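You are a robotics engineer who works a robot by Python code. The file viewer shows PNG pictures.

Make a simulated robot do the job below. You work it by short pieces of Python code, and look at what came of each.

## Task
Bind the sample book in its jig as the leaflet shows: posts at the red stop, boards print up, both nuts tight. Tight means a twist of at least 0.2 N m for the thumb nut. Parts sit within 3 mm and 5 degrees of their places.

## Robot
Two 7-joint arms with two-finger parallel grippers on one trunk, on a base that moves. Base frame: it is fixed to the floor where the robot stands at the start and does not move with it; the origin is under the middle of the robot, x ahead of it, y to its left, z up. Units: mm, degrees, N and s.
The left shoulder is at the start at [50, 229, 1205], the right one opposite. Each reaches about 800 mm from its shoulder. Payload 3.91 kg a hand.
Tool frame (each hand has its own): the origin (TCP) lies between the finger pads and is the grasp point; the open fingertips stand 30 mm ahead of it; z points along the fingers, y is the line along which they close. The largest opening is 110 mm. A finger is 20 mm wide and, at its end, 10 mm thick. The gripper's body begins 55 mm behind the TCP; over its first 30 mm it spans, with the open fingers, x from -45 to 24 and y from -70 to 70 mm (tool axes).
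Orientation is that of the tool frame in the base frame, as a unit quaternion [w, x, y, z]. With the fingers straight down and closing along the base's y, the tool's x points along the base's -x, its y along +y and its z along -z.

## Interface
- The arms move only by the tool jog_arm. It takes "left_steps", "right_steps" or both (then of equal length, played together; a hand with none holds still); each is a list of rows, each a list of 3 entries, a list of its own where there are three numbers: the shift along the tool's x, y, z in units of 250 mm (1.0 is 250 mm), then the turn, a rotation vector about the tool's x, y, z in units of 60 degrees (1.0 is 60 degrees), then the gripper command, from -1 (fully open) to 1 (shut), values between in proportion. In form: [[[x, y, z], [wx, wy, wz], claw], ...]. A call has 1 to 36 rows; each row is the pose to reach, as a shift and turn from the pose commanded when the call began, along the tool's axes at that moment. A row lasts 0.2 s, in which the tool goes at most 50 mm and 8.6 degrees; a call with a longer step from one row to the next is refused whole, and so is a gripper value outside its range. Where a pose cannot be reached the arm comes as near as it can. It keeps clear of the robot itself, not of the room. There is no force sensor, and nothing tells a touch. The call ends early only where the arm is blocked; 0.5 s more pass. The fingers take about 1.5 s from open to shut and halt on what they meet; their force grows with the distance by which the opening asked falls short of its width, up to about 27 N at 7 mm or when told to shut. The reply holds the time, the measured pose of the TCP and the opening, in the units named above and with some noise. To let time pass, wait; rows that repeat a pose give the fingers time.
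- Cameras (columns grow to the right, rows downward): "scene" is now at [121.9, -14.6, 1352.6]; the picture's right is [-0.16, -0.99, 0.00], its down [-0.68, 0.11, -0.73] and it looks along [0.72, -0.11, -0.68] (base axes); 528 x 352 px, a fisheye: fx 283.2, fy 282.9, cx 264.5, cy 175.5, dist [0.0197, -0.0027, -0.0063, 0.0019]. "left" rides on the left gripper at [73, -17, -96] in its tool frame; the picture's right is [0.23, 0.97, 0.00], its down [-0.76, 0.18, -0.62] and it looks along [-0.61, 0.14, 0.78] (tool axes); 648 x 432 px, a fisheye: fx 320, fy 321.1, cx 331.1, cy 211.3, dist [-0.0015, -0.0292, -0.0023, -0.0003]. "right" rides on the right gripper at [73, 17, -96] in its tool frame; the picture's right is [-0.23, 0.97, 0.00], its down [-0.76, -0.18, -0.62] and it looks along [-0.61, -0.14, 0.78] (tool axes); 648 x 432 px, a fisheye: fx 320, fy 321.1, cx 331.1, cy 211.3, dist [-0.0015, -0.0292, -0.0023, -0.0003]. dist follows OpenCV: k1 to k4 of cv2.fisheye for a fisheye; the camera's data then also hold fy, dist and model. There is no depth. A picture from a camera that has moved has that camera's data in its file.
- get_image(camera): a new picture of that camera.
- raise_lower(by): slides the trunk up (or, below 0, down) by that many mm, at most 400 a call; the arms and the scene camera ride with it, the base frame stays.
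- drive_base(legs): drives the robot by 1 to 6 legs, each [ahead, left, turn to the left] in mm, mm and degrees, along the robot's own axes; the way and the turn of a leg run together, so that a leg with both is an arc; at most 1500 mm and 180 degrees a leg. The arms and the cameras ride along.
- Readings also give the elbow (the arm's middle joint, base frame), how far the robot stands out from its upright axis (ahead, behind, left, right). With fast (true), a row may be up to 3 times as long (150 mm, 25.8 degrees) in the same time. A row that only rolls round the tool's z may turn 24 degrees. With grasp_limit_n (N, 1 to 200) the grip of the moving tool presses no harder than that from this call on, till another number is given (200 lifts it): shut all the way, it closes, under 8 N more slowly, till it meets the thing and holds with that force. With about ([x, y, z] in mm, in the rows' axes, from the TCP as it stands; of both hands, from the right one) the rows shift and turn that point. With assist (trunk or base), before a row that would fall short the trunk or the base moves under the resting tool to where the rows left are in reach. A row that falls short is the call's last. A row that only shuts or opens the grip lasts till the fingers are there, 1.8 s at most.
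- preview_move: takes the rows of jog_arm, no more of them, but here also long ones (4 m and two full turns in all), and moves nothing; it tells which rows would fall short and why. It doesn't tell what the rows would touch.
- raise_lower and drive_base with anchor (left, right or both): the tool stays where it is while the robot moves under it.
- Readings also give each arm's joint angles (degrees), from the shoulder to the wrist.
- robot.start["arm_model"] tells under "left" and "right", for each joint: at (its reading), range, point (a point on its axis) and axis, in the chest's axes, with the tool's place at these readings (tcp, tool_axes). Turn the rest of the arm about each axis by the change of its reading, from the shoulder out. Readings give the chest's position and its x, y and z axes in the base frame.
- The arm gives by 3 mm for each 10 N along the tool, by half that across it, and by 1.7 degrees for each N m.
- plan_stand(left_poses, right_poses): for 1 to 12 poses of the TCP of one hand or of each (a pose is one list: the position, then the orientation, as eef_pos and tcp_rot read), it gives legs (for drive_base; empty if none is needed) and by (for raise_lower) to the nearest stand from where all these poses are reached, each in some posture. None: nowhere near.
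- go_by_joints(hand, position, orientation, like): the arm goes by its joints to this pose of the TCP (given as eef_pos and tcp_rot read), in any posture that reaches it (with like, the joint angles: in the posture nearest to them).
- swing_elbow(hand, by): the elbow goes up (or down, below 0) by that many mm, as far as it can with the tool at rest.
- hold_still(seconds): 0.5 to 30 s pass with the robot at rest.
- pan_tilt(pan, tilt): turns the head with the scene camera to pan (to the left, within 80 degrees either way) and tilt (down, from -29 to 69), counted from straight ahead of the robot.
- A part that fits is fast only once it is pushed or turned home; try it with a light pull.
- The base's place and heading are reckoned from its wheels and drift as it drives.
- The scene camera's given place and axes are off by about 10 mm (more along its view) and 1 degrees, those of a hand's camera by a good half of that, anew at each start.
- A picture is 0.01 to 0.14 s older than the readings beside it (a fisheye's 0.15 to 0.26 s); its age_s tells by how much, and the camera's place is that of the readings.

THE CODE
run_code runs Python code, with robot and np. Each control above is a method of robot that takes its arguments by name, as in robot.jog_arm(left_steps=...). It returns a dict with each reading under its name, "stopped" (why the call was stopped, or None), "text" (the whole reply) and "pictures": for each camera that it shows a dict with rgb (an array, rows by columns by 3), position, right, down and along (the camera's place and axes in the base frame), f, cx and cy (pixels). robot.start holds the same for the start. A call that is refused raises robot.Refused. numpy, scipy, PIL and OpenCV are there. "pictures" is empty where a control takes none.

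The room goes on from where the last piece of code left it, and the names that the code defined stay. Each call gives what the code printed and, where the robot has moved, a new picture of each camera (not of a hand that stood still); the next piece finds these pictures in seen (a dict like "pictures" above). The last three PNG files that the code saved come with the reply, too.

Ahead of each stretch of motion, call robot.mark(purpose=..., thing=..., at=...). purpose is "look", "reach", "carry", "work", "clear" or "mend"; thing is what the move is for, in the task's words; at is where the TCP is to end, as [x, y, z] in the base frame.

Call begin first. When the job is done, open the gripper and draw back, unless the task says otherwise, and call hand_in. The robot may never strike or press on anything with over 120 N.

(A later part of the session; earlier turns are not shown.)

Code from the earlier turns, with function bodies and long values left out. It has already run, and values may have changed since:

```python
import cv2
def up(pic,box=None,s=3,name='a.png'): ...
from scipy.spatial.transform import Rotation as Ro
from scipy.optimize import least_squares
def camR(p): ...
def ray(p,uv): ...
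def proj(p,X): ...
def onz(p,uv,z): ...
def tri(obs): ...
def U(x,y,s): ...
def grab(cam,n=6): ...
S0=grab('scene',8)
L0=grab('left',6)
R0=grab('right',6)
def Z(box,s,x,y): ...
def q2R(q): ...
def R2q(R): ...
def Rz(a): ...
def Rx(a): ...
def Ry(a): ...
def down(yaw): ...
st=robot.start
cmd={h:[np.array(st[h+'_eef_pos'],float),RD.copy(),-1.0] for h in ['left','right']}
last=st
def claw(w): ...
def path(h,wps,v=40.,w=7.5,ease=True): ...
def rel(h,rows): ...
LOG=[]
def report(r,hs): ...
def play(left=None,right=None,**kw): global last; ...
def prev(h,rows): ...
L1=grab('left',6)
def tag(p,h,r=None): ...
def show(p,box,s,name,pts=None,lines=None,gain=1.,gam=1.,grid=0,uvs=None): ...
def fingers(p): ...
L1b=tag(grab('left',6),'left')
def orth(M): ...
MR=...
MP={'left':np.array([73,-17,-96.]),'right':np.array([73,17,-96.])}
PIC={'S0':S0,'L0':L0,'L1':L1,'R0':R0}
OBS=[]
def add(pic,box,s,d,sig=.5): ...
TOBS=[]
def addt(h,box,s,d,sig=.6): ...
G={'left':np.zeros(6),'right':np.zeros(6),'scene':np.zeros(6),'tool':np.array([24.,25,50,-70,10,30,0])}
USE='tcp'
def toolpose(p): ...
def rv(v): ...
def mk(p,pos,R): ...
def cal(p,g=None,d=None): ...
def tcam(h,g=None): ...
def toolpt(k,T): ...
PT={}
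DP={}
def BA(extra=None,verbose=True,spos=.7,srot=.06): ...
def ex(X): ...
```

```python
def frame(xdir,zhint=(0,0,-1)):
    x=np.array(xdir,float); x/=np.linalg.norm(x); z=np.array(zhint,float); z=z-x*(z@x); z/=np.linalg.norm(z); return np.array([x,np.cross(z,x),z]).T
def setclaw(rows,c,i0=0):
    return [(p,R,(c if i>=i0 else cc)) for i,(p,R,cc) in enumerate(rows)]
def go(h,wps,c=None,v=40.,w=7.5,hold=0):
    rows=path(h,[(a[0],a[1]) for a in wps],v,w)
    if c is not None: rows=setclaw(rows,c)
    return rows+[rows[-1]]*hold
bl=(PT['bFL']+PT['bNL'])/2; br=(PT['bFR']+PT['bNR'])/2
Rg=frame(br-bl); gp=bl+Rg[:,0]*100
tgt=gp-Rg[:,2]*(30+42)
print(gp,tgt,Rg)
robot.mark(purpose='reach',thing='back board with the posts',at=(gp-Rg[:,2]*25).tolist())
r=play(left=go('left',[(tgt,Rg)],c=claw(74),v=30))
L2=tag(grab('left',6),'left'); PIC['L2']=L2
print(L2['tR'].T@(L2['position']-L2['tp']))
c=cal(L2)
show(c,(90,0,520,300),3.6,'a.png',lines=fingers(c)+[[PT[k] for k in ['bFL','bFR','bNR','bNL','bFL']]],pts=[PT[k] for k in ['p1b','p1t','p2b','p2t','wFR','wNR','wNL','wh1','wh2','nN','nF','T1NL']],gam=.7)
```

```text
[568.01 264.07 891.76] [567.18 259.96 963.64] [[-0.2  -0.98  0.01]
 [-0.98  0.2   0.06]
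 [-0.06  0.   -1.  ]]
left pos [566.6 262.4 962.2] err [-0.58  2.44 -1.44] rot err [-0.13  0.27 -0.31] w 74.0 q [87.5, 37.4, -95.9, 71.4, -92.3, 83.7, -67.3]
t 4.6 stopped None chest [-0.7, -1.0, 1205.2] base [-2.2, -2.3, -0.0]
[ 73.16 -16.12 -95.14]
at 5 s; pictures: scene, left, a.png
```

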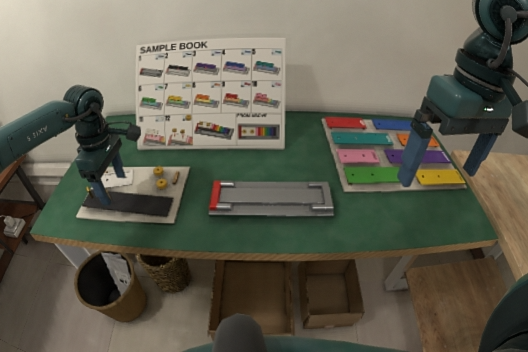

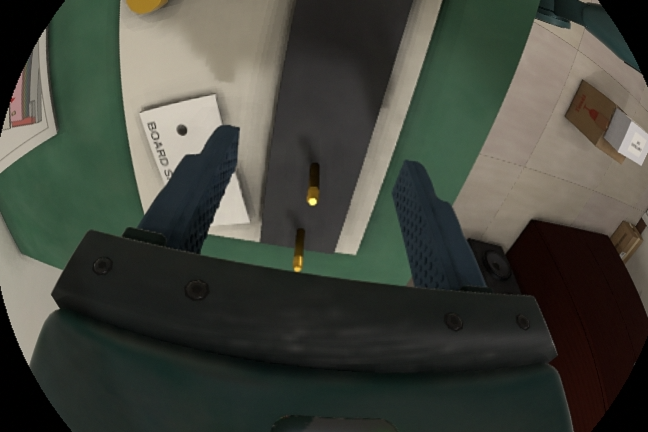

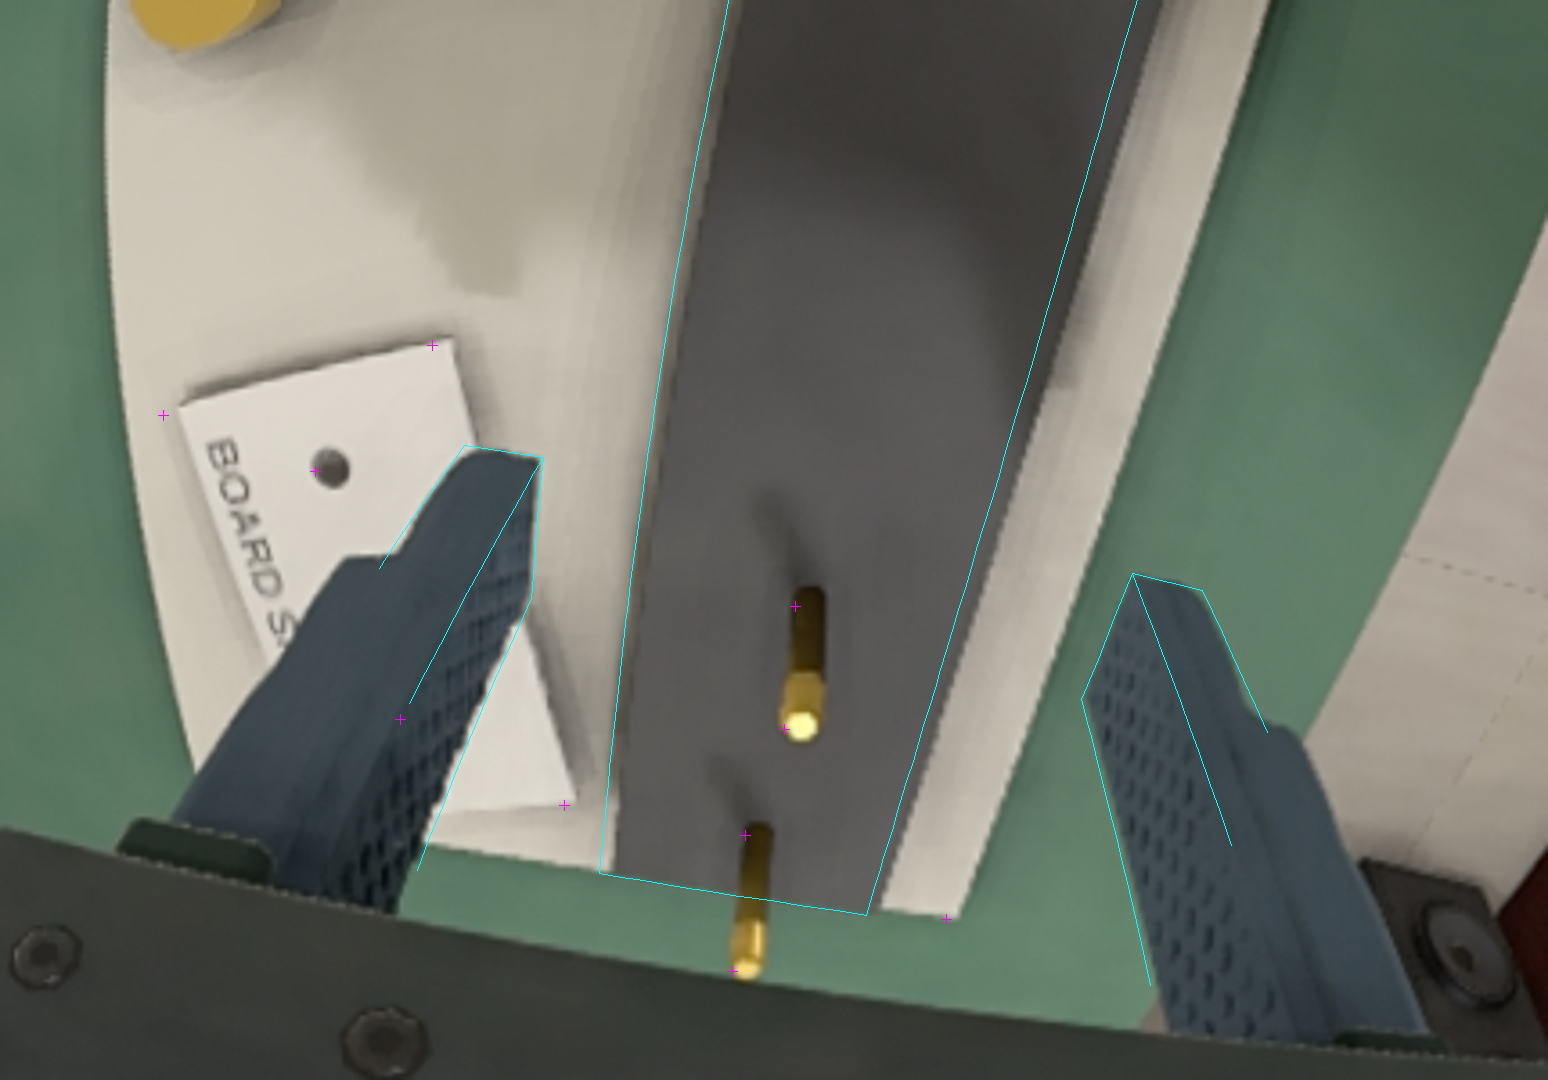

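```python
L2b=tag(grab('left',6),'left')
print(L2['poss'],L2b['poss'],seen['left']['position'])
g1=cv2.cvtColor(L2['rgb'],cv2.COLOR_RGB2GRAY).astype(np.float32); g2=cv2.cvtColor(L2b['rgb'],cv2.COLOR_RGB2GRAY).astype(np.float32)
print(cv2.phaseCorrelate(g1[10:110,110:400].copy(),g2[10:110,110:400].copy()))
print(last['text'])
print(L2['rs'][0])
def FK(h,q,rd=None):
    m=st['arm_model'][h]; T=np.eye(4)
    for i in range(7):
        ax=np.array(m['axis'][i]); ax/=np.linalg.norm(ax); R=Ro.from_rotvec(ax*np.radians(q[i]-m['at'][i])).as_matrix(); p=np.array(m['point'][i])
        A=np.eye(4); A[:3,:3]=R; A[:3,3]=p-R@p; T=T@A
    p=T[:3,:3]@np.array(m['tcp'])+T[:3,3]; R=T[:3,:3]@np.array(m['tool_axes']).T
    if rd is not None:
        C=np.array(rd['chest axes']).T; p=C@p+np.array(rd['chest position']); R=C@R
    return p,R
for rd,pp in [(st,L0),(LOG[0][1],L1),(LOG[1][1],L2)]:
    p,R=FK('left',rd['left_joint angles'],rd); Rc=camR(pp)@MR['left'].T
    print(p,rd['left_eef_pos'],pp['position']-Rc@MP['left'],np.degrees(Ro.from_matrix(R@Rc.T).as_rotvec()))
show(L2b,(270,140,380,290),8,'a.png',gam=.6)
```

```text
[[ 566.9  182.4 1053.1]
 [ 566.9  182.4 1053.1]
 [ 566.9  182.4 1053.1]
 [ 566.9  182.4 1053.1]
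 [ 566.9  182.4 1053.1]
 [ 566.9  182.4 1053.1]] [[ 566.9  182.4 1053.1]
 [ 566.9  182.4 1053.1]
 [ 566.9  182.4 1053.1]
 [ 566.9  182.4 1053.1]
 [ 566.9  182.4 1053.1]
 [ 566.9  182.4 1053.1]] [ 566.9  182.4 1053.1]
((0.021642086820094164, -0.019704426900844396), 0.9941756492614746)
time: 4.6
left_eef_pos: [566.6, 262.4, 962.2]
left_tcp_rot: [0.02, -0.631, 0.775, 0.019]
left_width: 74.0
left_joint angles: [87.5, 37.4, -95.9, 71.4, -92.3, 83.7, -67.3]
left_elbow: [307.9, 398.3, 1193.6]
right_eef_pos: [317.5, -269.7, 1158.0]
right_tcp_rot: [0.0, 0.0, 1.0, 0.001]
right_width: 110.0
right_joint angles: [-10.4, 126.3, 28.3, 127.5, -52.9, 79.4, -133.5]
right_elbow: [101.2, -476.4, 1387.4]
left joints allow a turn about the tool's z of: [100.0, -240.0]
trunk travel left (down, up): [-425.0, 78.0]
robot x, y, heading: [-2.2, -2.3, -0.0]
stands out: [626.0, 295.0, 466.0, 547.0]
chest position: [-0.7, -1.0, 1205.2]
chest axes: [[1.0, 0.0, 0.0], [0.0, 1.0, 0.0], [0.0, 0.0, 1.0]]
head pan, tilt: [-8.9, 43.2]
{'stopped': None, 'text': 'taken', 'taken': ''}
[ 415.66   21.86 1128.73] [416.4, 22.3, 1127.7] [ 414.81   23.09 1126.51] [-0.03  0.03 -0.  ]
[ 551.5   241.84 1051.01] [552.4, 241.7, 1050.2] [ 550.53  241.75 1049.93] [-0.01  0.09  0.03]
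[566.25 260.63 962.34] [566.6, 262.4, 962.2] [565.8  262.38 961.26] [-0.02 -0.    0.03]
at 5 s; pictures: a.png
```

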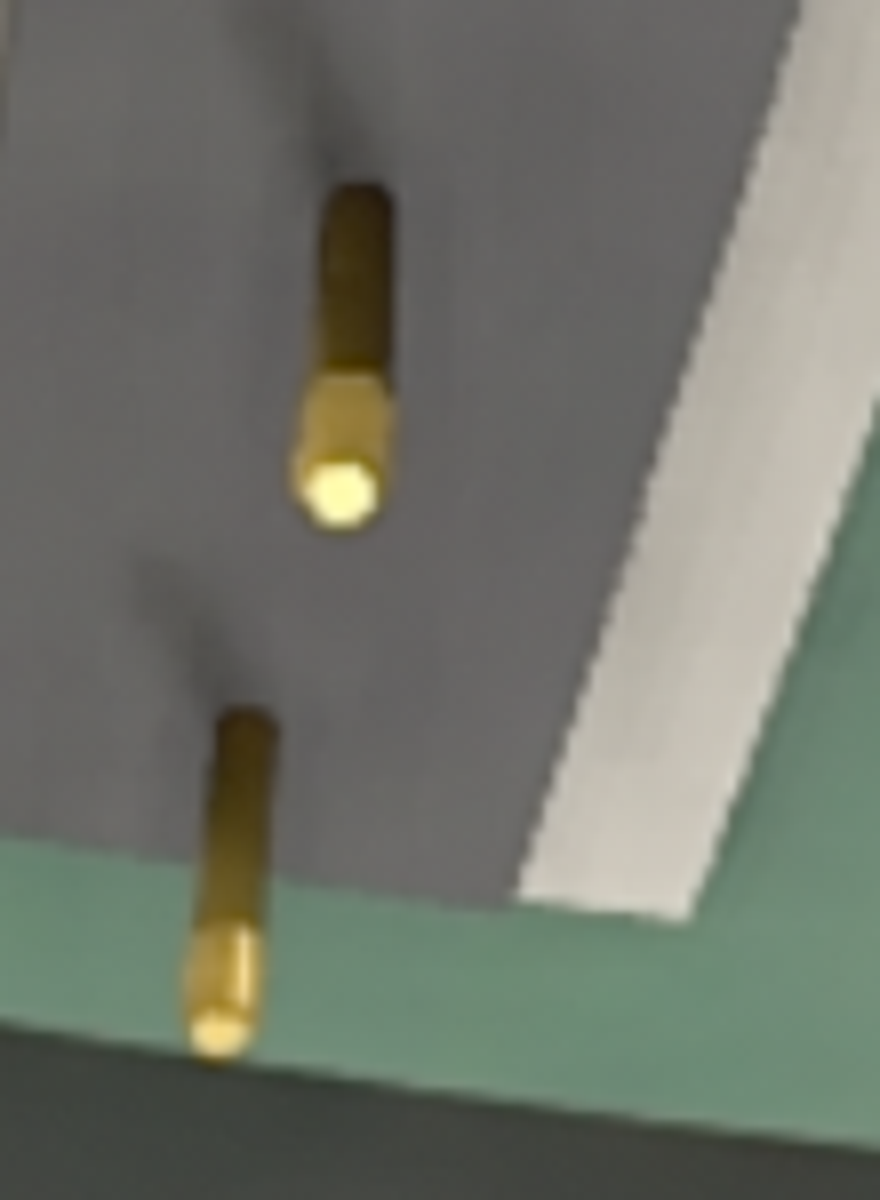

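```python
def rest(t=.5):
    global last
    r=robot.hold_still(seconds=t); last=r
    LOG.append(({h:[np.copy(a) for a in cmd[h]] for h in cmd},{k:v for k,v in r.items() if k!='pictures'})); return r
r=rest(); report(r,['left'])
L3=tag(grab('left',6),'left')
print(L3['position'],L3['tR'].T@(L3['position']-L3['tp']))
def gray(p): return (p['rgbf']@np.array([.3,.5,.2])).astype(np.float32)
for bx in [(10,110,110,400),(140,215,290,370),(20,120,0,110)]:
    print(cv2.phaseCorrelate(gray(L2)[bx[0]:bx[1],bx[2]:bx[3]].copy(),gray(L3)[bx[0]:bx[1],bx[2]:bx[3]].copy()))
c=cal(L3)
show(c,(90,0,520,300),3.6,'a.png',lines=fingers(c)+[[PT[k] for k in ['bFL','bFR','bNR','bNL','bFL']]],pts=[PT[k] for k in ['p1b','p1t','p2b','p2t','wFR','wNR','wNL','wh1','wh2','nN','nF','T1NL']],gam=.7)
```

```text
left pos [566.5 262.6 962.2] err [-0.68  2.64 -1.44] rot err [-0.13  0.27 -0.31] w 74.0 q [87.5, 37.4, -95.9, 71.4, -92.3, 83.7, -67.3]
t 5.1 stopped None chest [-0.7, -1.0, 1205.2] base [-2.2, -2.3, -0.0]
[ 566.8  182.7 1053.1] [ 73.06 -16.1  -95.13]
((-0.2829654219754332, 0.05885133820719801), 0.9327414265950521)
((-0.22728940670503306, 1.6321484961124852), 0.9414306855201722)
((-0.29657024942961385, 0.21308511565717225), 0.9549060535430908)
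at 5 s; pictures: scene, a.png
```

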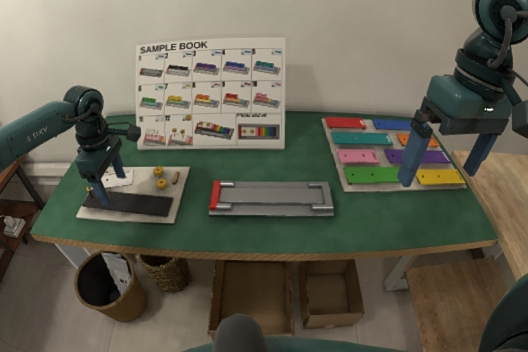

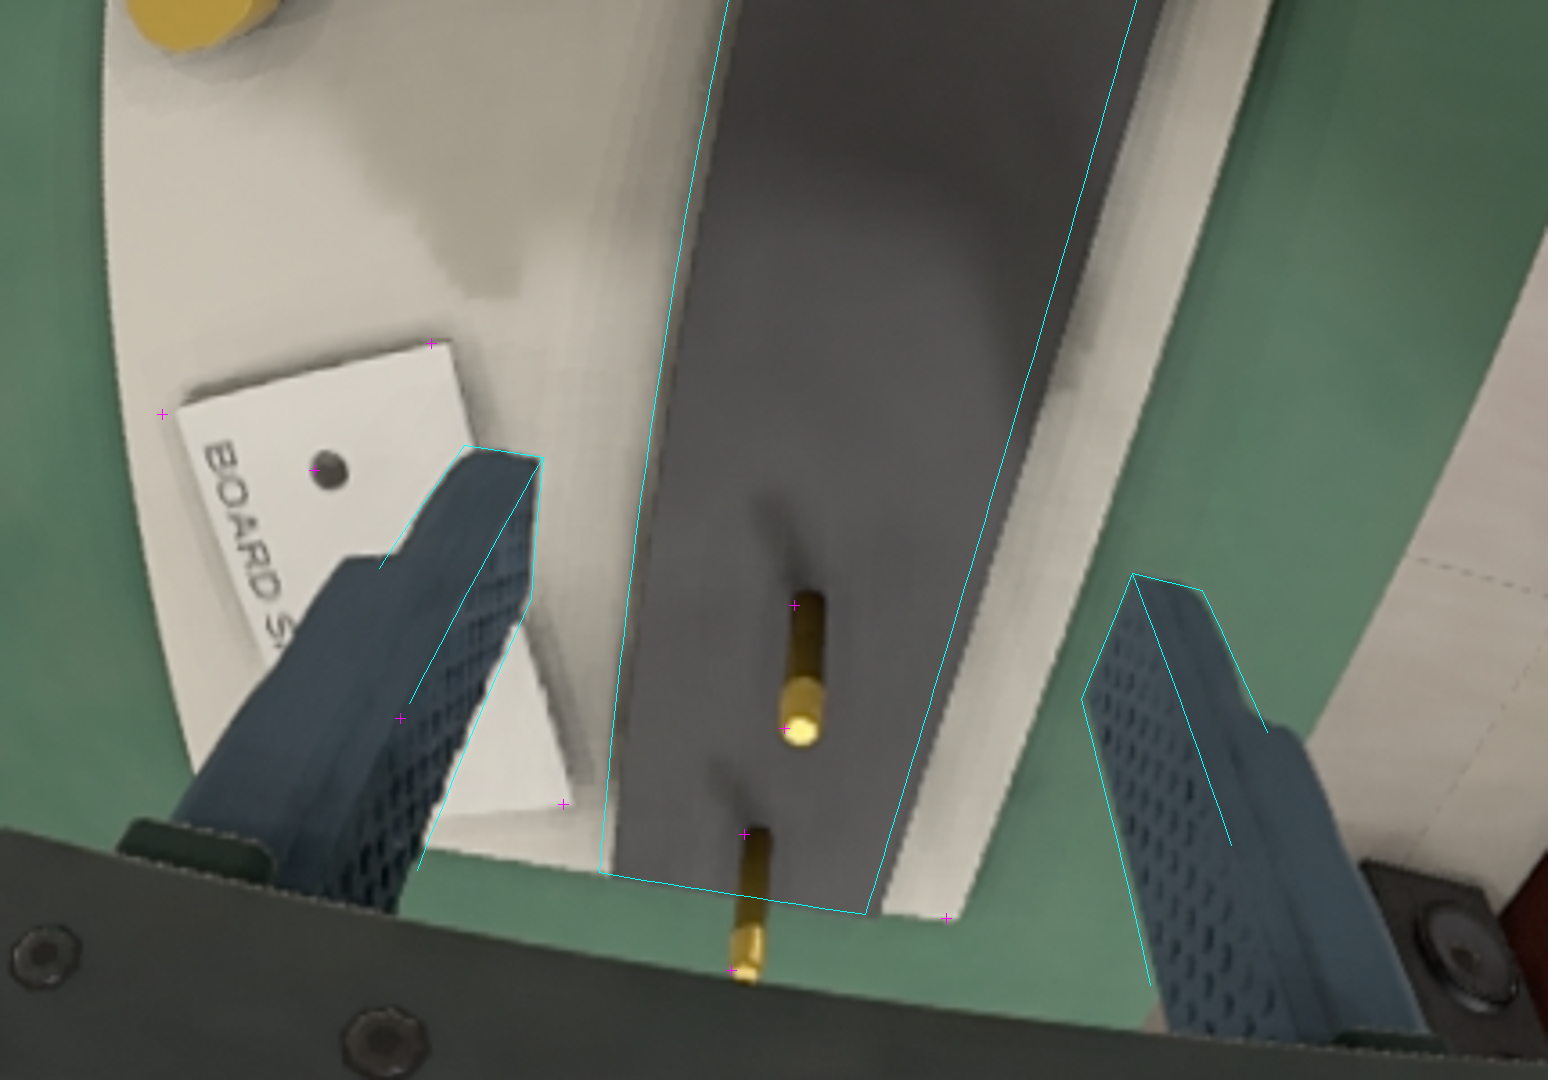

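```python
del PIC['L2']; PIC['L3']=L3
add('L3',(90,0),3.6,dict(wFR=(177,409),wNR=(450,341),wNL=(573,803),wh2=(329,470),T1NL=(959,919),bNL=(881,915),bFL=(610,875),p2t=(800,731),p1t=(744,972),p2b=(809,606),p1b=(758,838)),.4)
add('L3',(0,0),1,dict(lfBL=(56.5,131.5)),.8)
OBS[:]=[o for o in OBS if not (o[0]=='R0' and o[1]=='wNL')]
import inspect
SP={'L1':(2.5,.3)}
def BA(extra=None,verbose=True,spos=.7,srot=.06):
    from collections import Counter
    cnt=Counter(o[1] for o in OBS); names=[k for k in cnt if cnt[k]>1 or k in KEEP]
    for k in names:
        if k not in PT: PT[k]=tri([(cal(PIC[o[0]]),o[2]) for o in OBS if o[1]==k])[0]
    names+=[k for k in KEEP if k not in names]
    hp=[k for k in PIC if PIC[k]['h']!='scene' and (any(o[0]==k for o in OBS) or any(o[0]==k for o in EOBS))]
    x0=np.concatenate([G['left'],G['right'],G['scene'],G['tool']]+[DP.get(k,np.zeros(6)) for k in hp]+[PT[k] for k in names])
    idx={k:i for i,k in enumerate(names)}
    by={}
    for o in OBS:
        if o[1] in idx: by.setdefault(o[0],[]).append(o)
    by={k:([idx[o[1]] for o in v],np.array([o[2] for o in v]),np.array([o[3] for o in v])[:,None],v) for k,v in by.items()}
    def unpack(x):
        g={'left':x[:6],'right':x[6:12],'scene':x[12:18],'tool':x[18:25]}
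        d={k:x[25+6*i:31+6*i] for i,k in enumerate(hp)}
        return g,d,x[25+6*len(hp):].reshape(-1,3)
    ER=[ray(PIC[e[0]],e[3])@camR(PIC[e[0]]) for e in EOBS]
    def res(x,det=False):
        g,d,X=unpack(x); out=[]; D=[]; cs={k:cal(PIC[k],g,d.get(k)) for k in set(by)|{e[0] for e in EOBS}}
        for k,(ii,uv,sg,os_) in by.items():
            e=proj(cs[k],X[ii])-uv
            out.append((e/sg).ravel())
            if det: D+=[(k,o[1],ee) for o,ee in zip(os_,e)]
        for e,dr in zip(EOBS,ER):
            c=cs[e[0]]; n=np.cross(X[idx[e[1]]]-c['position'],X[idx[e[2]]]-c['position']); n/=np.linalg.norm(n)
            ee=dr@(np.array([c['right'],c['down'],c['along']])@n)*c['f']; out.append(ee/e[4])
            if det: D.append((e[0],e[1]+'-'+e[2],ee))
        for h in ('left','right'):
            os_=[o for o in TOBS if o[0]==h]; e=proj(tcam(h,g),np.array([toolpt(o[1],g['tool']) for o in os_]))-np.array([o[2] for o in os_])
            out.append((e/np.array([o[3] for o in os_])[:,None]).ravel())
            if det: D+=[(h,o[1],ee) for o,ee in zip(os_,e)]
            out.append(g[h]/np.array([4,4,4,.6,.6,.6]))
        out.append(g['scene']/np.array([10,10,10,1,1,1]))
        out.append((g['tool']-np.array([24.,25,50,-70,10,30,0]))/np.array([3,30,30,15,.5,.5,.5]))
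        for k in hp: a,b_=SP.get(k,(spos,srot)); out.append(d[k]/np.array([a]*3+[b_]*3))
        if extra: out.append(np.array(extra({k:X[i] for k,i in idx.items()}),float))
        return D if det else np.concatenate(out)
    s=least_squares(res,x0,loss='soft_l1',f_scale=2.,x_scale='jac',max_nfev=25)
    g,d,X=unpack(s.x); G.update({k:v.copy() for k,v in g.items()}); DP.update({k:v.copy() for k,v in d.items()}); PT.update({k:X[i].copy() for k,i in idx.items()})
    C=np.sqrt(np.diag(np.linalg.pinv(s.jac.T@s.jac))); gs,ds,Xs=unpack(C)
    print('cost',2*s.cost,'dof',len(s.fun)-len(s.x))
    for k in g: print(k,g[k],'+-',gs[k])
    for k in d: print(k,d[k])
    if verbose:
        for k,i in idx.items():
            if verbose is True or any(k.startswith(v) for v in verbose): print(k,X[i],Xs[i])
    print([(a,b,np.round(e,1).tolist()) for a,b,e in res(s.x,True) if np.abs(e).max()>.9])
KEEP=[]; EOBS=[]
addt('left',(90,0),3.6,{('f',1,-37):(543,458),('f',-1,-37):(532,597),('f',1,37):(1133,575),('f',-1,37):(1083,699)},1.)
BA(ex)
```

```text
cost 81.04824240638831 dof 186
left [-2.6   5.45  0.67 -0.29  0.08  0.25] +- [0.71 0.24 0.99 0.07 0.17 0.1 ]
right [-0.33  5.33  1.39  0.19  0.6   0.25] +- [0.69 0.4  0.98 0.08 0.17 0.1 ]
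scene [-4.09 10.6  -3.6  -0.17 -0.01 -0.26] +- [1.97 1.8  2.15 0.11 0.24 0.13]
tool [ 23.22  24.9   45.4  -63.2    9.77  29.95   0.29] +- [0.68 0.36 0.64 0.9  0.17 0.49 0.36]
L0 [-0.39  0.1   0.26  0.01  0.01 -0.01]
L1 [-0.69  0.38 -0.09 -0.12  0.56 -0.05]
R0 [ 0.16  0.1  -0.04 -0.   -0.    0.  ]
L3 [ 0.29 -0.28 -0.19 -0.   -0.02  0.01]
T1NL [539.11 386.41 881.33] [0.78 1.43 1.61]
T1NR [495.8  129.72 881.36] [0.87 0.88 1.65]
T1FR [673.38  99.43 881.32] [1.43 1.   1.66]
bFL [612.27 354.92 898.49] [0.97 1.89 2.1 ]
bFR [566.42 132.88 886.33] [1.79 1.27 2.65]
bNR [514.72 144.96 884.69] [1.44 1.27 2.55]
bNL [557.78 364.27 899.45] [0.77 1.53 1.71]
p1b [581.5  341.47 900.19] [0.8  1.44 1.73]
p1t [581.41 339.79 933.77] [0.78 1.4  1.55]
p2b [571.11 290.   898.67] [0.74 1.21 1.82]
p2t [571.05 290.13 929.72] [0.73 1.24 1.65]
nN [611.68 164.57 895.61] [0.92 0.84 1.8 ]
nF [659.82 178.22 895.61] [1.09 0.93 1.81]
wFR [684.38 254.83 885.79] [1.62 1.28 2.5 ]
wNR [629.69 248.29 883.71] [1.27 1.28 2.92]
wNL [618.59 340.21 893.33] [1.01 1.8  2.18]
wh1 [648.24 319.79 892.1 ] [1.33 1.7  2.44]
wh2 [653.02 267.14 890.39] [1.52 1.49 2.79]
jNL [507.06  52.77 885.94] [1.14 0.86 1.85]
jNR [ 462.15 -210.56  885.93] [1.15 0.85 1.85]
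rON [514.54  49.53 898.89] [1.17 0.85 1.98]
rOF [595.16  35.88 898.84] [1.51 0.91 1.99]
rIF [591.69  20.74 898.98] [1.5 0.9 2. ]
gIN [ 486.6  -194.96  897.44] [1.17 0.81 1.79]
gIF [ 542.8  -204.52  897.43] [1.33 0.86 1.8 ]
rIN [512.57  33.34 898.88] [1.2  0.81 2.  ]
gOF [ 550.31 -223.89  897.43] [1.47 1.2  1.82]
gON [ 473.01 -210.31  897.44] [1.21 1.1  1.82]
T2NL [ 528.65 -260.81  881.26] [1.21 0.88 1.64]
T2NR [ 477.5  -629.64  881.34] [1.63 2.14 1.66]
green1 [ 571.23 -298.01  890.87] [1.49 0.96 1.91]
green2 [ 564.02 -349.97  890.87] [1.53 1.09 1.92]
pink1 [ 644.73 -305.61  890.88] [1.78 1.04 1.92]
pink2 [ 638.02 -357.87  890.84] [1.81 1.17 1.92]
purple1 [ 626.51 -446.46  890.84] [1.88 1.47 1.93]
purple2 [ 618.79 -498.52  890.88] [1.95 1.69 1.93]
yellow1 [ 533.6  -493.64  890.88] [1.62 1.61 1.93]
tabNL [502.7  527.84 874.96] [2.94 7.3  5.33]
lfBL [780.44 260.15 881.51] [3.36 1.79 3.23]
lfTL [ 939.98  240.53 1146.41] [8.18 4.38 3.09]
tabFL [1027.42  436.21  874.95] [10.62  5.89  5.35]
[('R0', 'rIF', [-1.1, 0.3]), ('L3', 'lfBL', [0.1, 1.0]), ('left', ('f', 1, 55), [0.4, -1.0]), ('left', ('f', -1, 55), [-0.6, 1.4]), ('right', ('f', -1, 55), [-0.9, -0.7])]
at 5 s; pictures: none, as the robot has not moved
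```

```python
def path(h,wps,v=40.,w=7.5,ease=True):
    p0,R0_,c0=cmd[h]
    K=[(p0,R0_,c0)]
    for wp in wps:
        K.append((np.array(wp[0],float),wp[1] if wp[1] is not None else K[-1][1],c0))
    seg=[]
    for a,b_,wp in zip(K[:-1],K[1:],wps):
        ang=np.degrees(Ro.from_matrix(a[1].T@b_[1]).magnitude())
        vv=wp[2] if len(wp)>2 and wp[2] else v
        seg.append(max(np.linalg.norm(b_[0]-a[0])/vv,ang/w,1e-6))
    T=np.concatenate([[0],np.cumsum(seg)]); tot=T[-1]
    if tot<=.6: wt=np.array([1,.01])
    elif tot<=1.6: wt=np.array([.6,.7,.3,.01])
    else:
        m=max(0,int(np.ceil(tot-1.4))); wt=np.array([.5]+[1]*m+[.65,.25,.005])
    s=np.cumsum(wt)/wt.sum()*tot
    out=[]
    for t in s:
        i=min(np.searchsorted(T,t-1e-9)-1,len(seg)-1); i=max(i,0); f=np.clip((t-T[i])/seg[i],0,1)
        a,b_=K[i],K[i+1]
        r_=Ro.from_matrix(a[1].T@b_[1]).as_rotvec()
        out.append((a[0]+(b_[0]-a[0])*f,a[1]@Ro.from_rotvec(r_*f).as_matrix(),c0))
    return out
def go(h,wps,c=None,v=40.,w=7.5,hold=0,i0=0):
    rows=path(h,wps,v,w)
    if c is not None: rows=setclaw(rows,c,i0)
    return rows+[rows[-1]]*hold
def tocmd(h,act,tp,tR):
    """command that takes the tool from its actual pose act=(p,R) to (tp,tR)"""
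    return cmd[h][0]+(tp-act[0]), tR@act[1].T@cmd[h][1]
def snap(h,name,n=6):
    p=tag(grab(h,n),h); 
    if h!='scene': p['cp']=cmd[h][0].copy(); p['cR']=cmd[h][1].copy()
    PIC[name]=p; return p
def C(name): return cal(PIC[name],None,DP.get(name))
L3['cp'],L3['cR']=cmd['left'][0].copy(),cmd['left'][1].copy()
L1['cp'],L1['cR']=LOG[0][0]['left'][0],LOG[0][0]['left'][1]
bl=(PT['bFL']+PT['bNL'])/2; br=(PT['bFR']+PT['bNR'])/2
Rg=frame(br-bl); gp=bl+Rg[:,0]*100
c=C('L3'); tp,tR=tocmd('left',(c['tp'],c['tR']),gp-Rg[:,2]*24.5,Rg)
print(gp,tp,np.degrees(Ro.from_matrix(tR@cmd['left'][1].T).as_rotvec()))
robot.mark(purpose='reach',thing='back board with the posts',at=tp.tolist())
r=play(left=go('left',[(tp,tR)],v=20))
L4=snap('left','L4'); c=cal(L4)
show(c,(90,0,520,300),3.6,'a.png',lines=fingers(c)+[[PT[k] for k in ['bFL','bFR','bNR','bNL','bFL']]],pts=[PT[k] for k in ['p1b','p1t','p2b','p2t','wFR','wNR','wNL','wh1','wh2','nN','nF','T1NL']],gam=.7)
```

```text
[565.31 261.74 893.  ] [565.41 257.95 919.09] [ 0.28 -0.21  0.31]
left pos [565.2 259.8 918.9] err [-0.21  1.85 -0.19] rot err [-0.13 -0.04 -0.15] w 74.0 q [83.4, 36.5, -97.1, 70.8, -94.9, 79.1, -65.7]
t 6.5 stopped None chest [-0.7, -1.0, 1205.2] base [-2.2, -2.3, -0.0]
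at 6 s; pictures: scene, left, a.png
```

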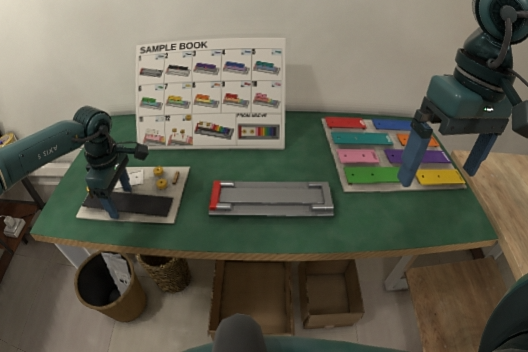

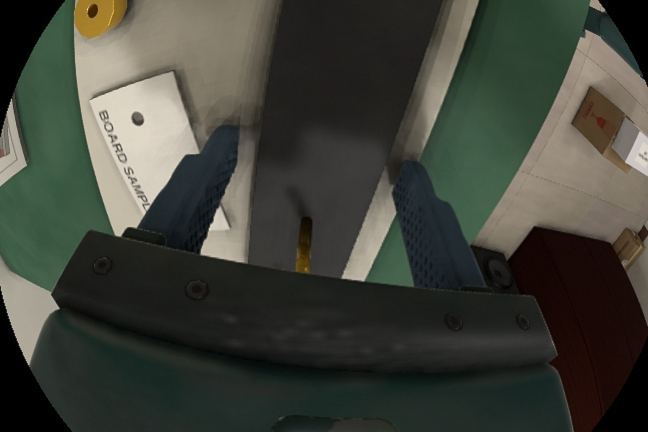

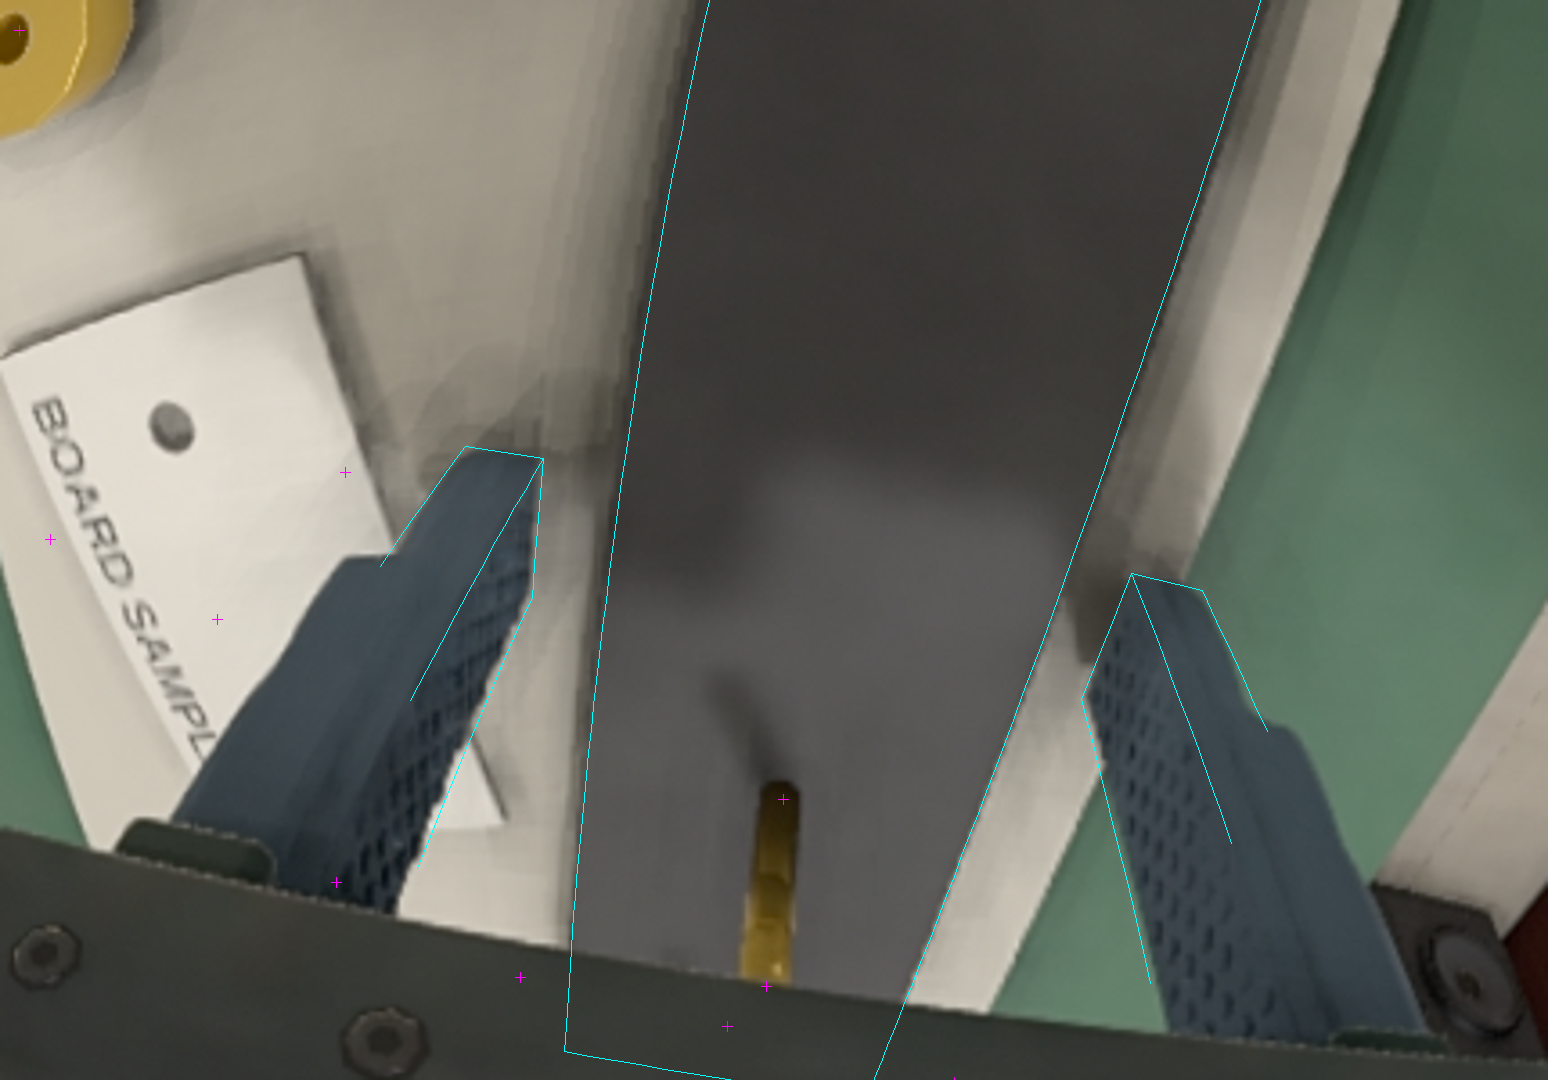

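```python
S2=tag(grab('scene',8),'scene')
show(S2,(65,150,205,235),10,'a.png')
show(L4,(60,0,280,250),5,'b.png',gam=.8)
c=cal(L4)
for n,xy in dict(wNR=(300,255),wFR=(0,358),wNL=(505,823),wh2=(171,427)).items(): print(n,onz(c,Z((90,0),3.6,*xy),885)[0],PT[n])
```

```text
wNR [629.56 217.42 885.  ] [629.69 248.29 883.71]
wFR [683.97 224.35 885.  ] [684.38 254.83 885.79]
wNL [617.36 310.67 885.  ] [618.59 340.21 893.33]
wh2 [655.04 238.94 885.  ] [653.02 267.14 890.39]
at 6 s; pictures: a.png, b.png
```

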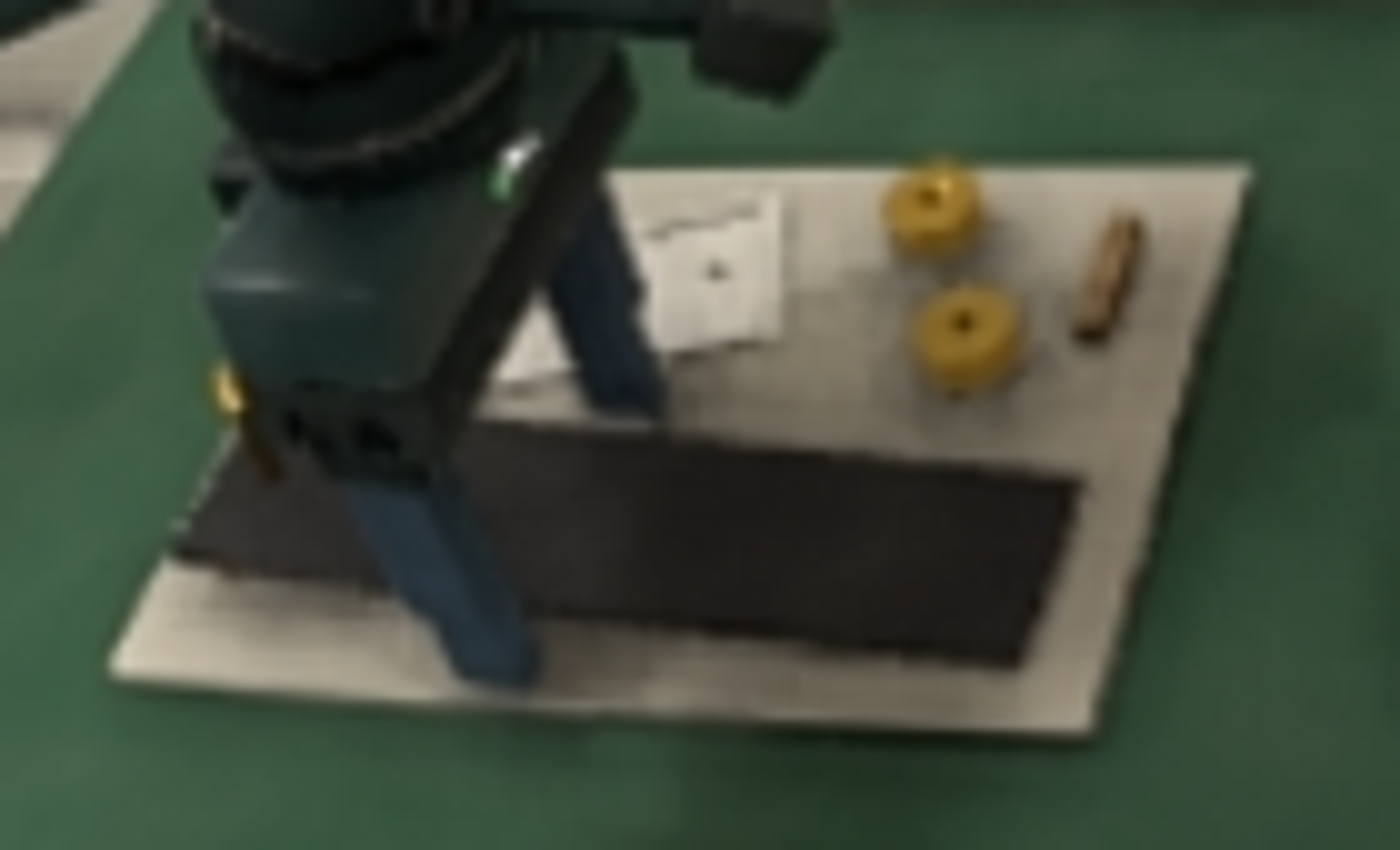

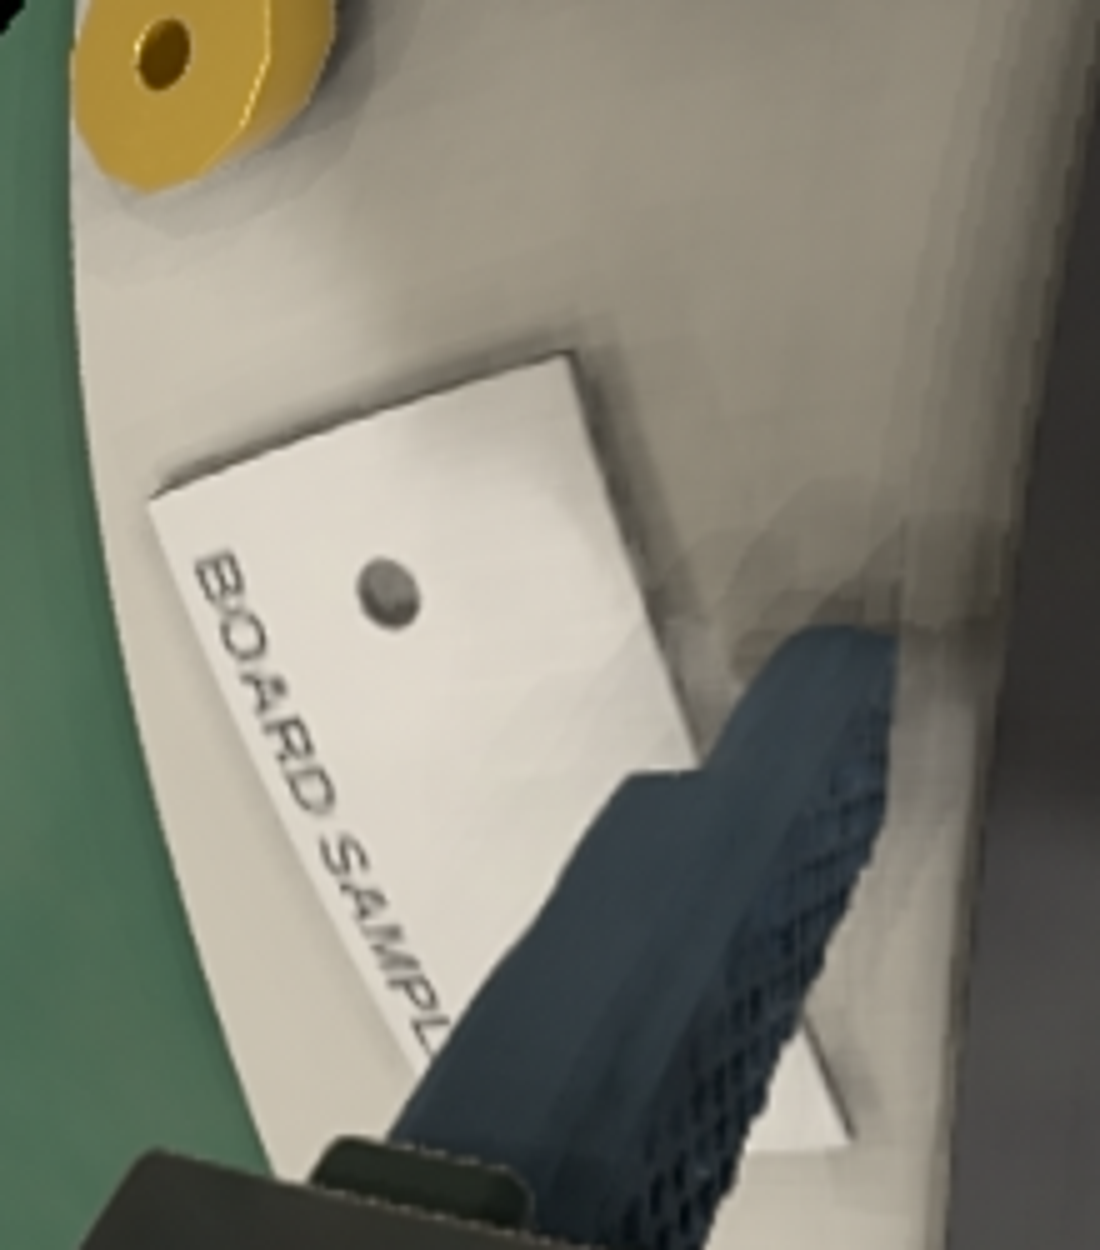

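```python
for k in ['wFR','wNR','wNL','wh1','wh2']:
    OBS[:]=[(o[0],o[1]+'_old',o[2],o[3]) if o[1]==k else o for o in OBS]; PT[k+'_old']=PT.pop(k)
add('L4',(60,0),5,dict(nF=(163,55)),.5)
add('L4',(90,0),3.6,dict(p2b=(780,799)),.8)
def grip(h,c,**kw): return play(**{h:[(cmd[h][0].copy(),cmd[h][1].copy(),c)]},**kw)
r=grip('left',1.0)
L5=snap('left','L5')
robot.mark(purpose='carry',thing='back board with the posts',at=[538,-72,920])
p=cmd['left'][0]
Rl=down(80.3)
r=play(left=go('left',[(p+[0,0,25],cmd['left'][1],20),([560,190,985],Rl),([556,140,1000],Rl)],v=35))
L6=snap('left','L6')
show(L5,(90,0,520,300),3,'a.png',gam=.7); show(L6,None,2.4,'b.png',gam=.7)
```

```text
left pos [565.2 259.8 919. ] err [-0.21  1.85 -0.09] rot err [-0.05  0.03 -0.06] w 54.2 q [83.4, 36.5, -97.1, 70.8, -94.9, 79.1, -65.7]
t 7.5 stopped None chest [-0.7, -1.0, 1205.2] base [-2.2, -2.3, -0.0]
left pos [557.3 137.4 998.5] err [ 1.3 -2.6 -1.5] rot err [ 0.18  0.15 -0.12] w 54.2 q [90.2, 25.4, -93.5, 72.6, -88.9, 87.0, -52.7]
t 9.3 stopped None chest [-0.6, -1.0, 1205.0] base [-2.2, -2.3, -0.0]
at 9 s; pictures: scene, left, a.png, b.png
```

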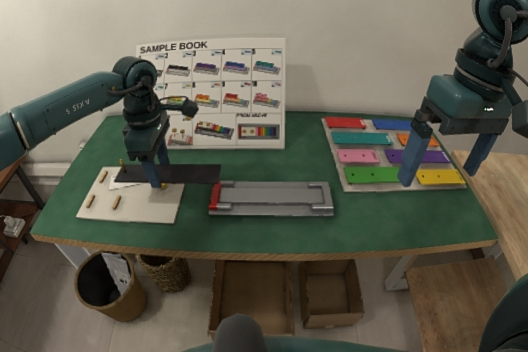

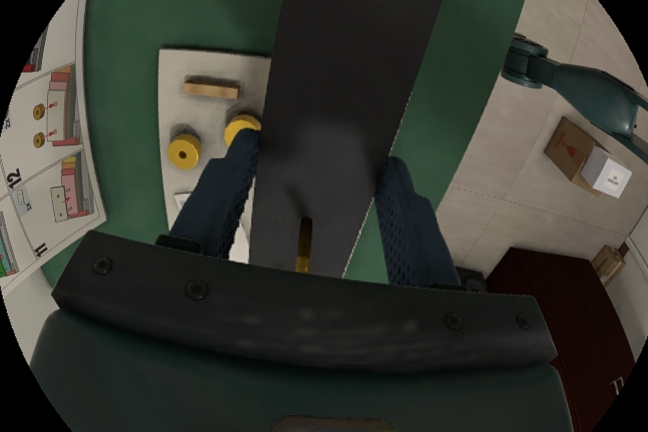

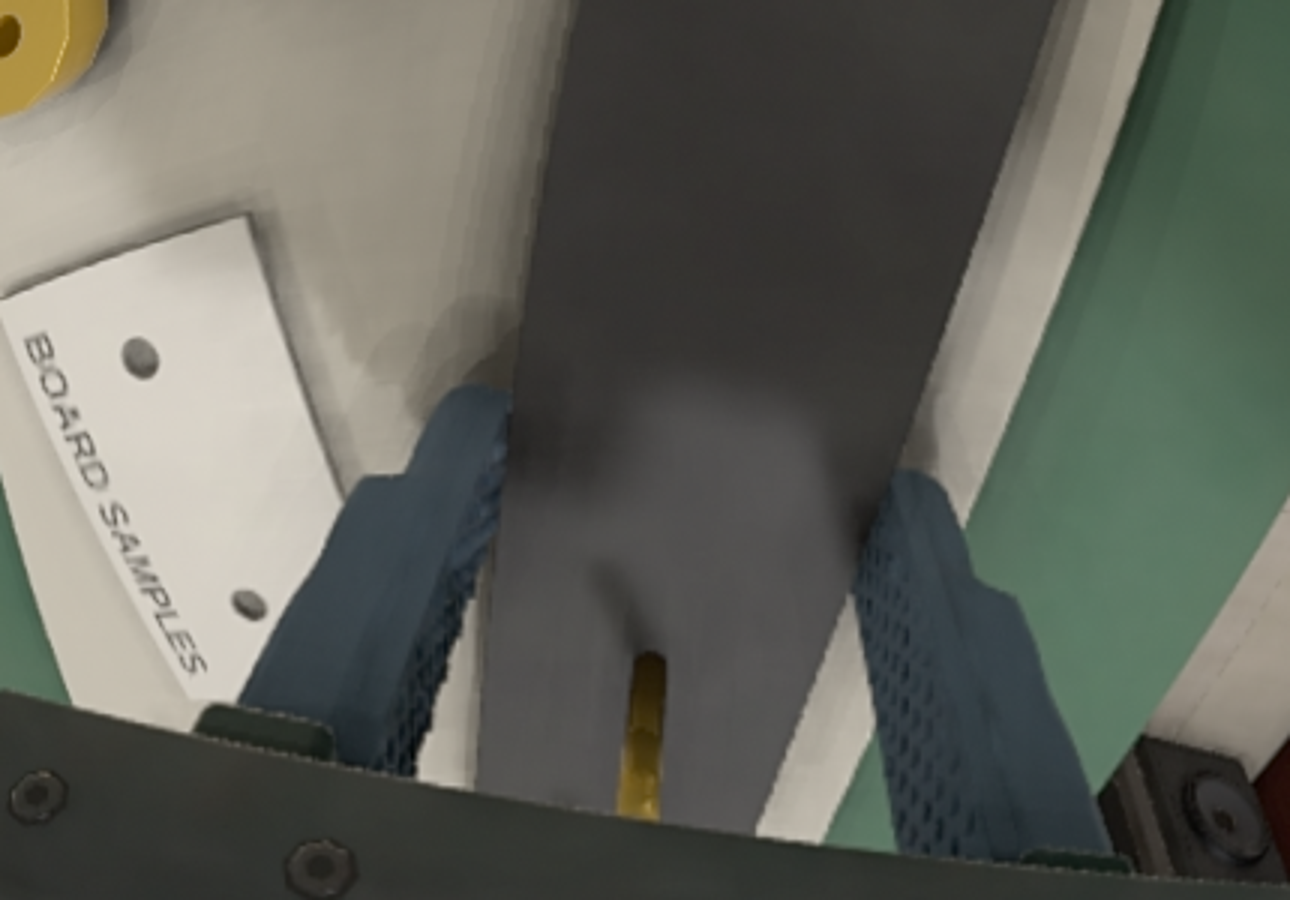

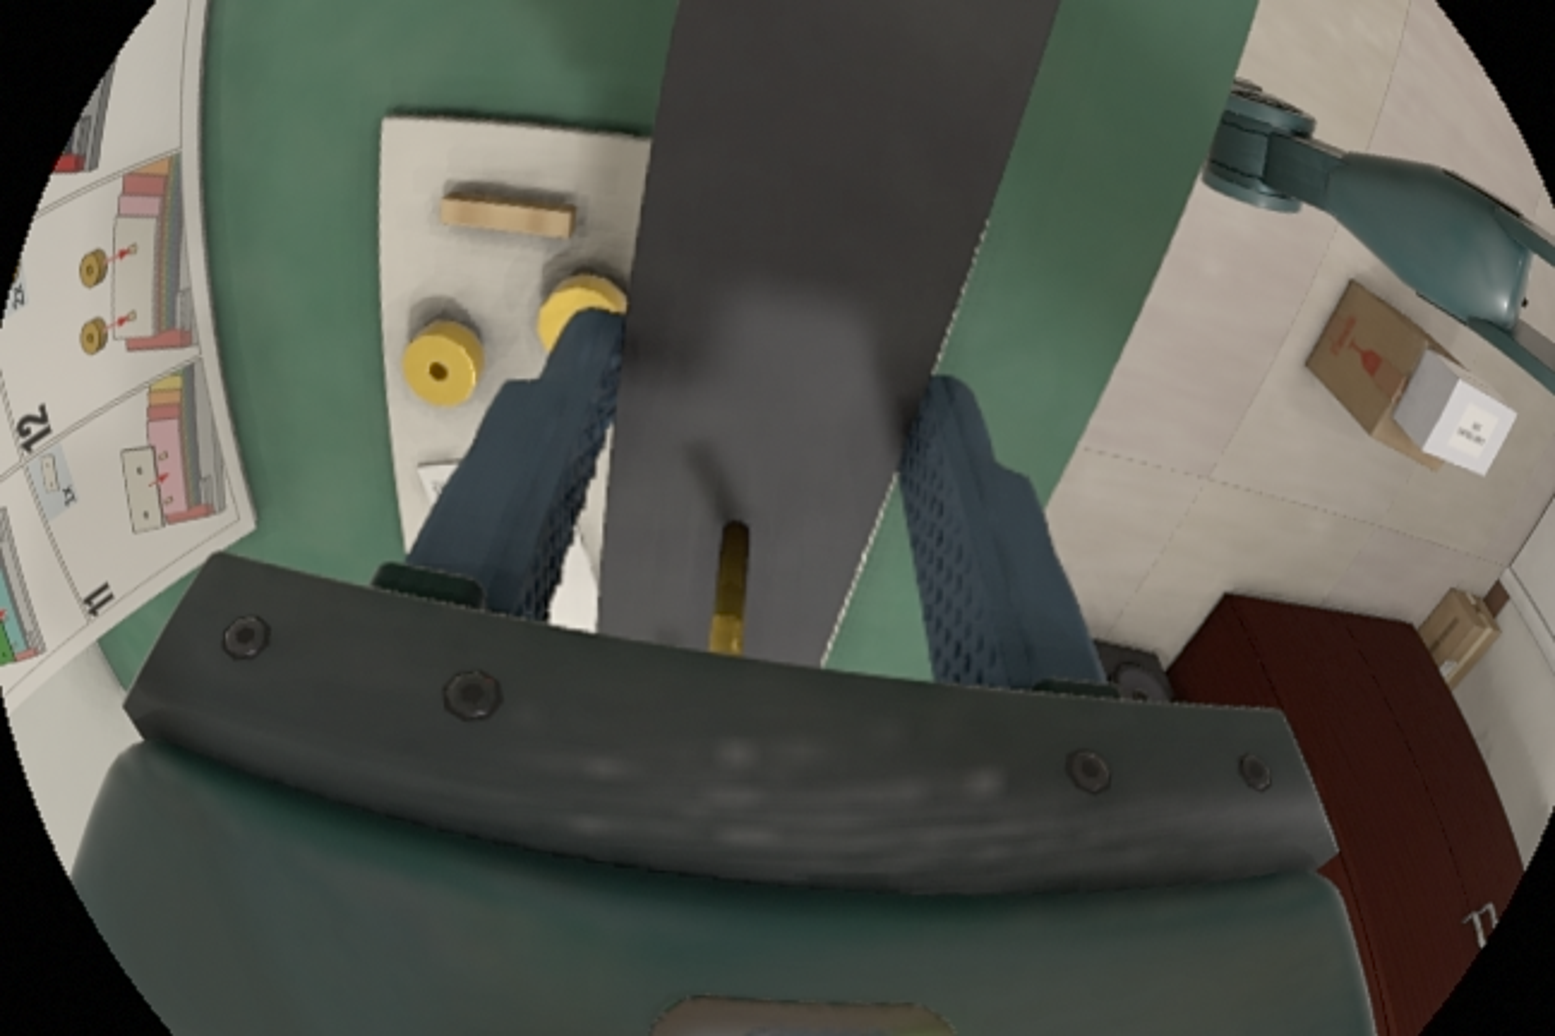

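```python
jr=(PT['gIN']+PT['gIF'])/2; jl=(PT['rIN']+PT['rIF'])/2; print(jr,jl,np.linalg.norm(jl-jr))
jx=(jl-jr); jx[2]=0; jx/=np.linalg.norm(jx); print(np.degrees(np.arctan2(jx[1],jx[0])))
Rl=down(80.3)
t=jl+jx*12; t[2]=950
r=play(left=go('left',[(t,Rl)],v=35))
L7=snap('left','L7'); c=cal(L7)
show(c,(150,0,520,290),4,'a.png',gam=.7,pts=[PT[k] for k in ['rON','rOF','rIF','rIN','jNL','T1NR','T1FR','nF','nN']])
```

```text
[ 514.7  -199.74  897.44] [552.13  27.04 898.93] 229.8539024971481
80.62833785790272
left pos [554.2  37.5 949.4] err [ 0.12 -1.38 -0.6 ] rot err [ 0.24 -0.1  -0.28] w 54.2 q [85.2, 9.6, -95.0, 62.0, -91.6, 82.9, -47.3]
t 10.8 stopped None chest [-0.7, -0.9, 1205.0] base [-2.2, -2.3, -0.0]
at 11 s; pictures: scene, left, a.png
```

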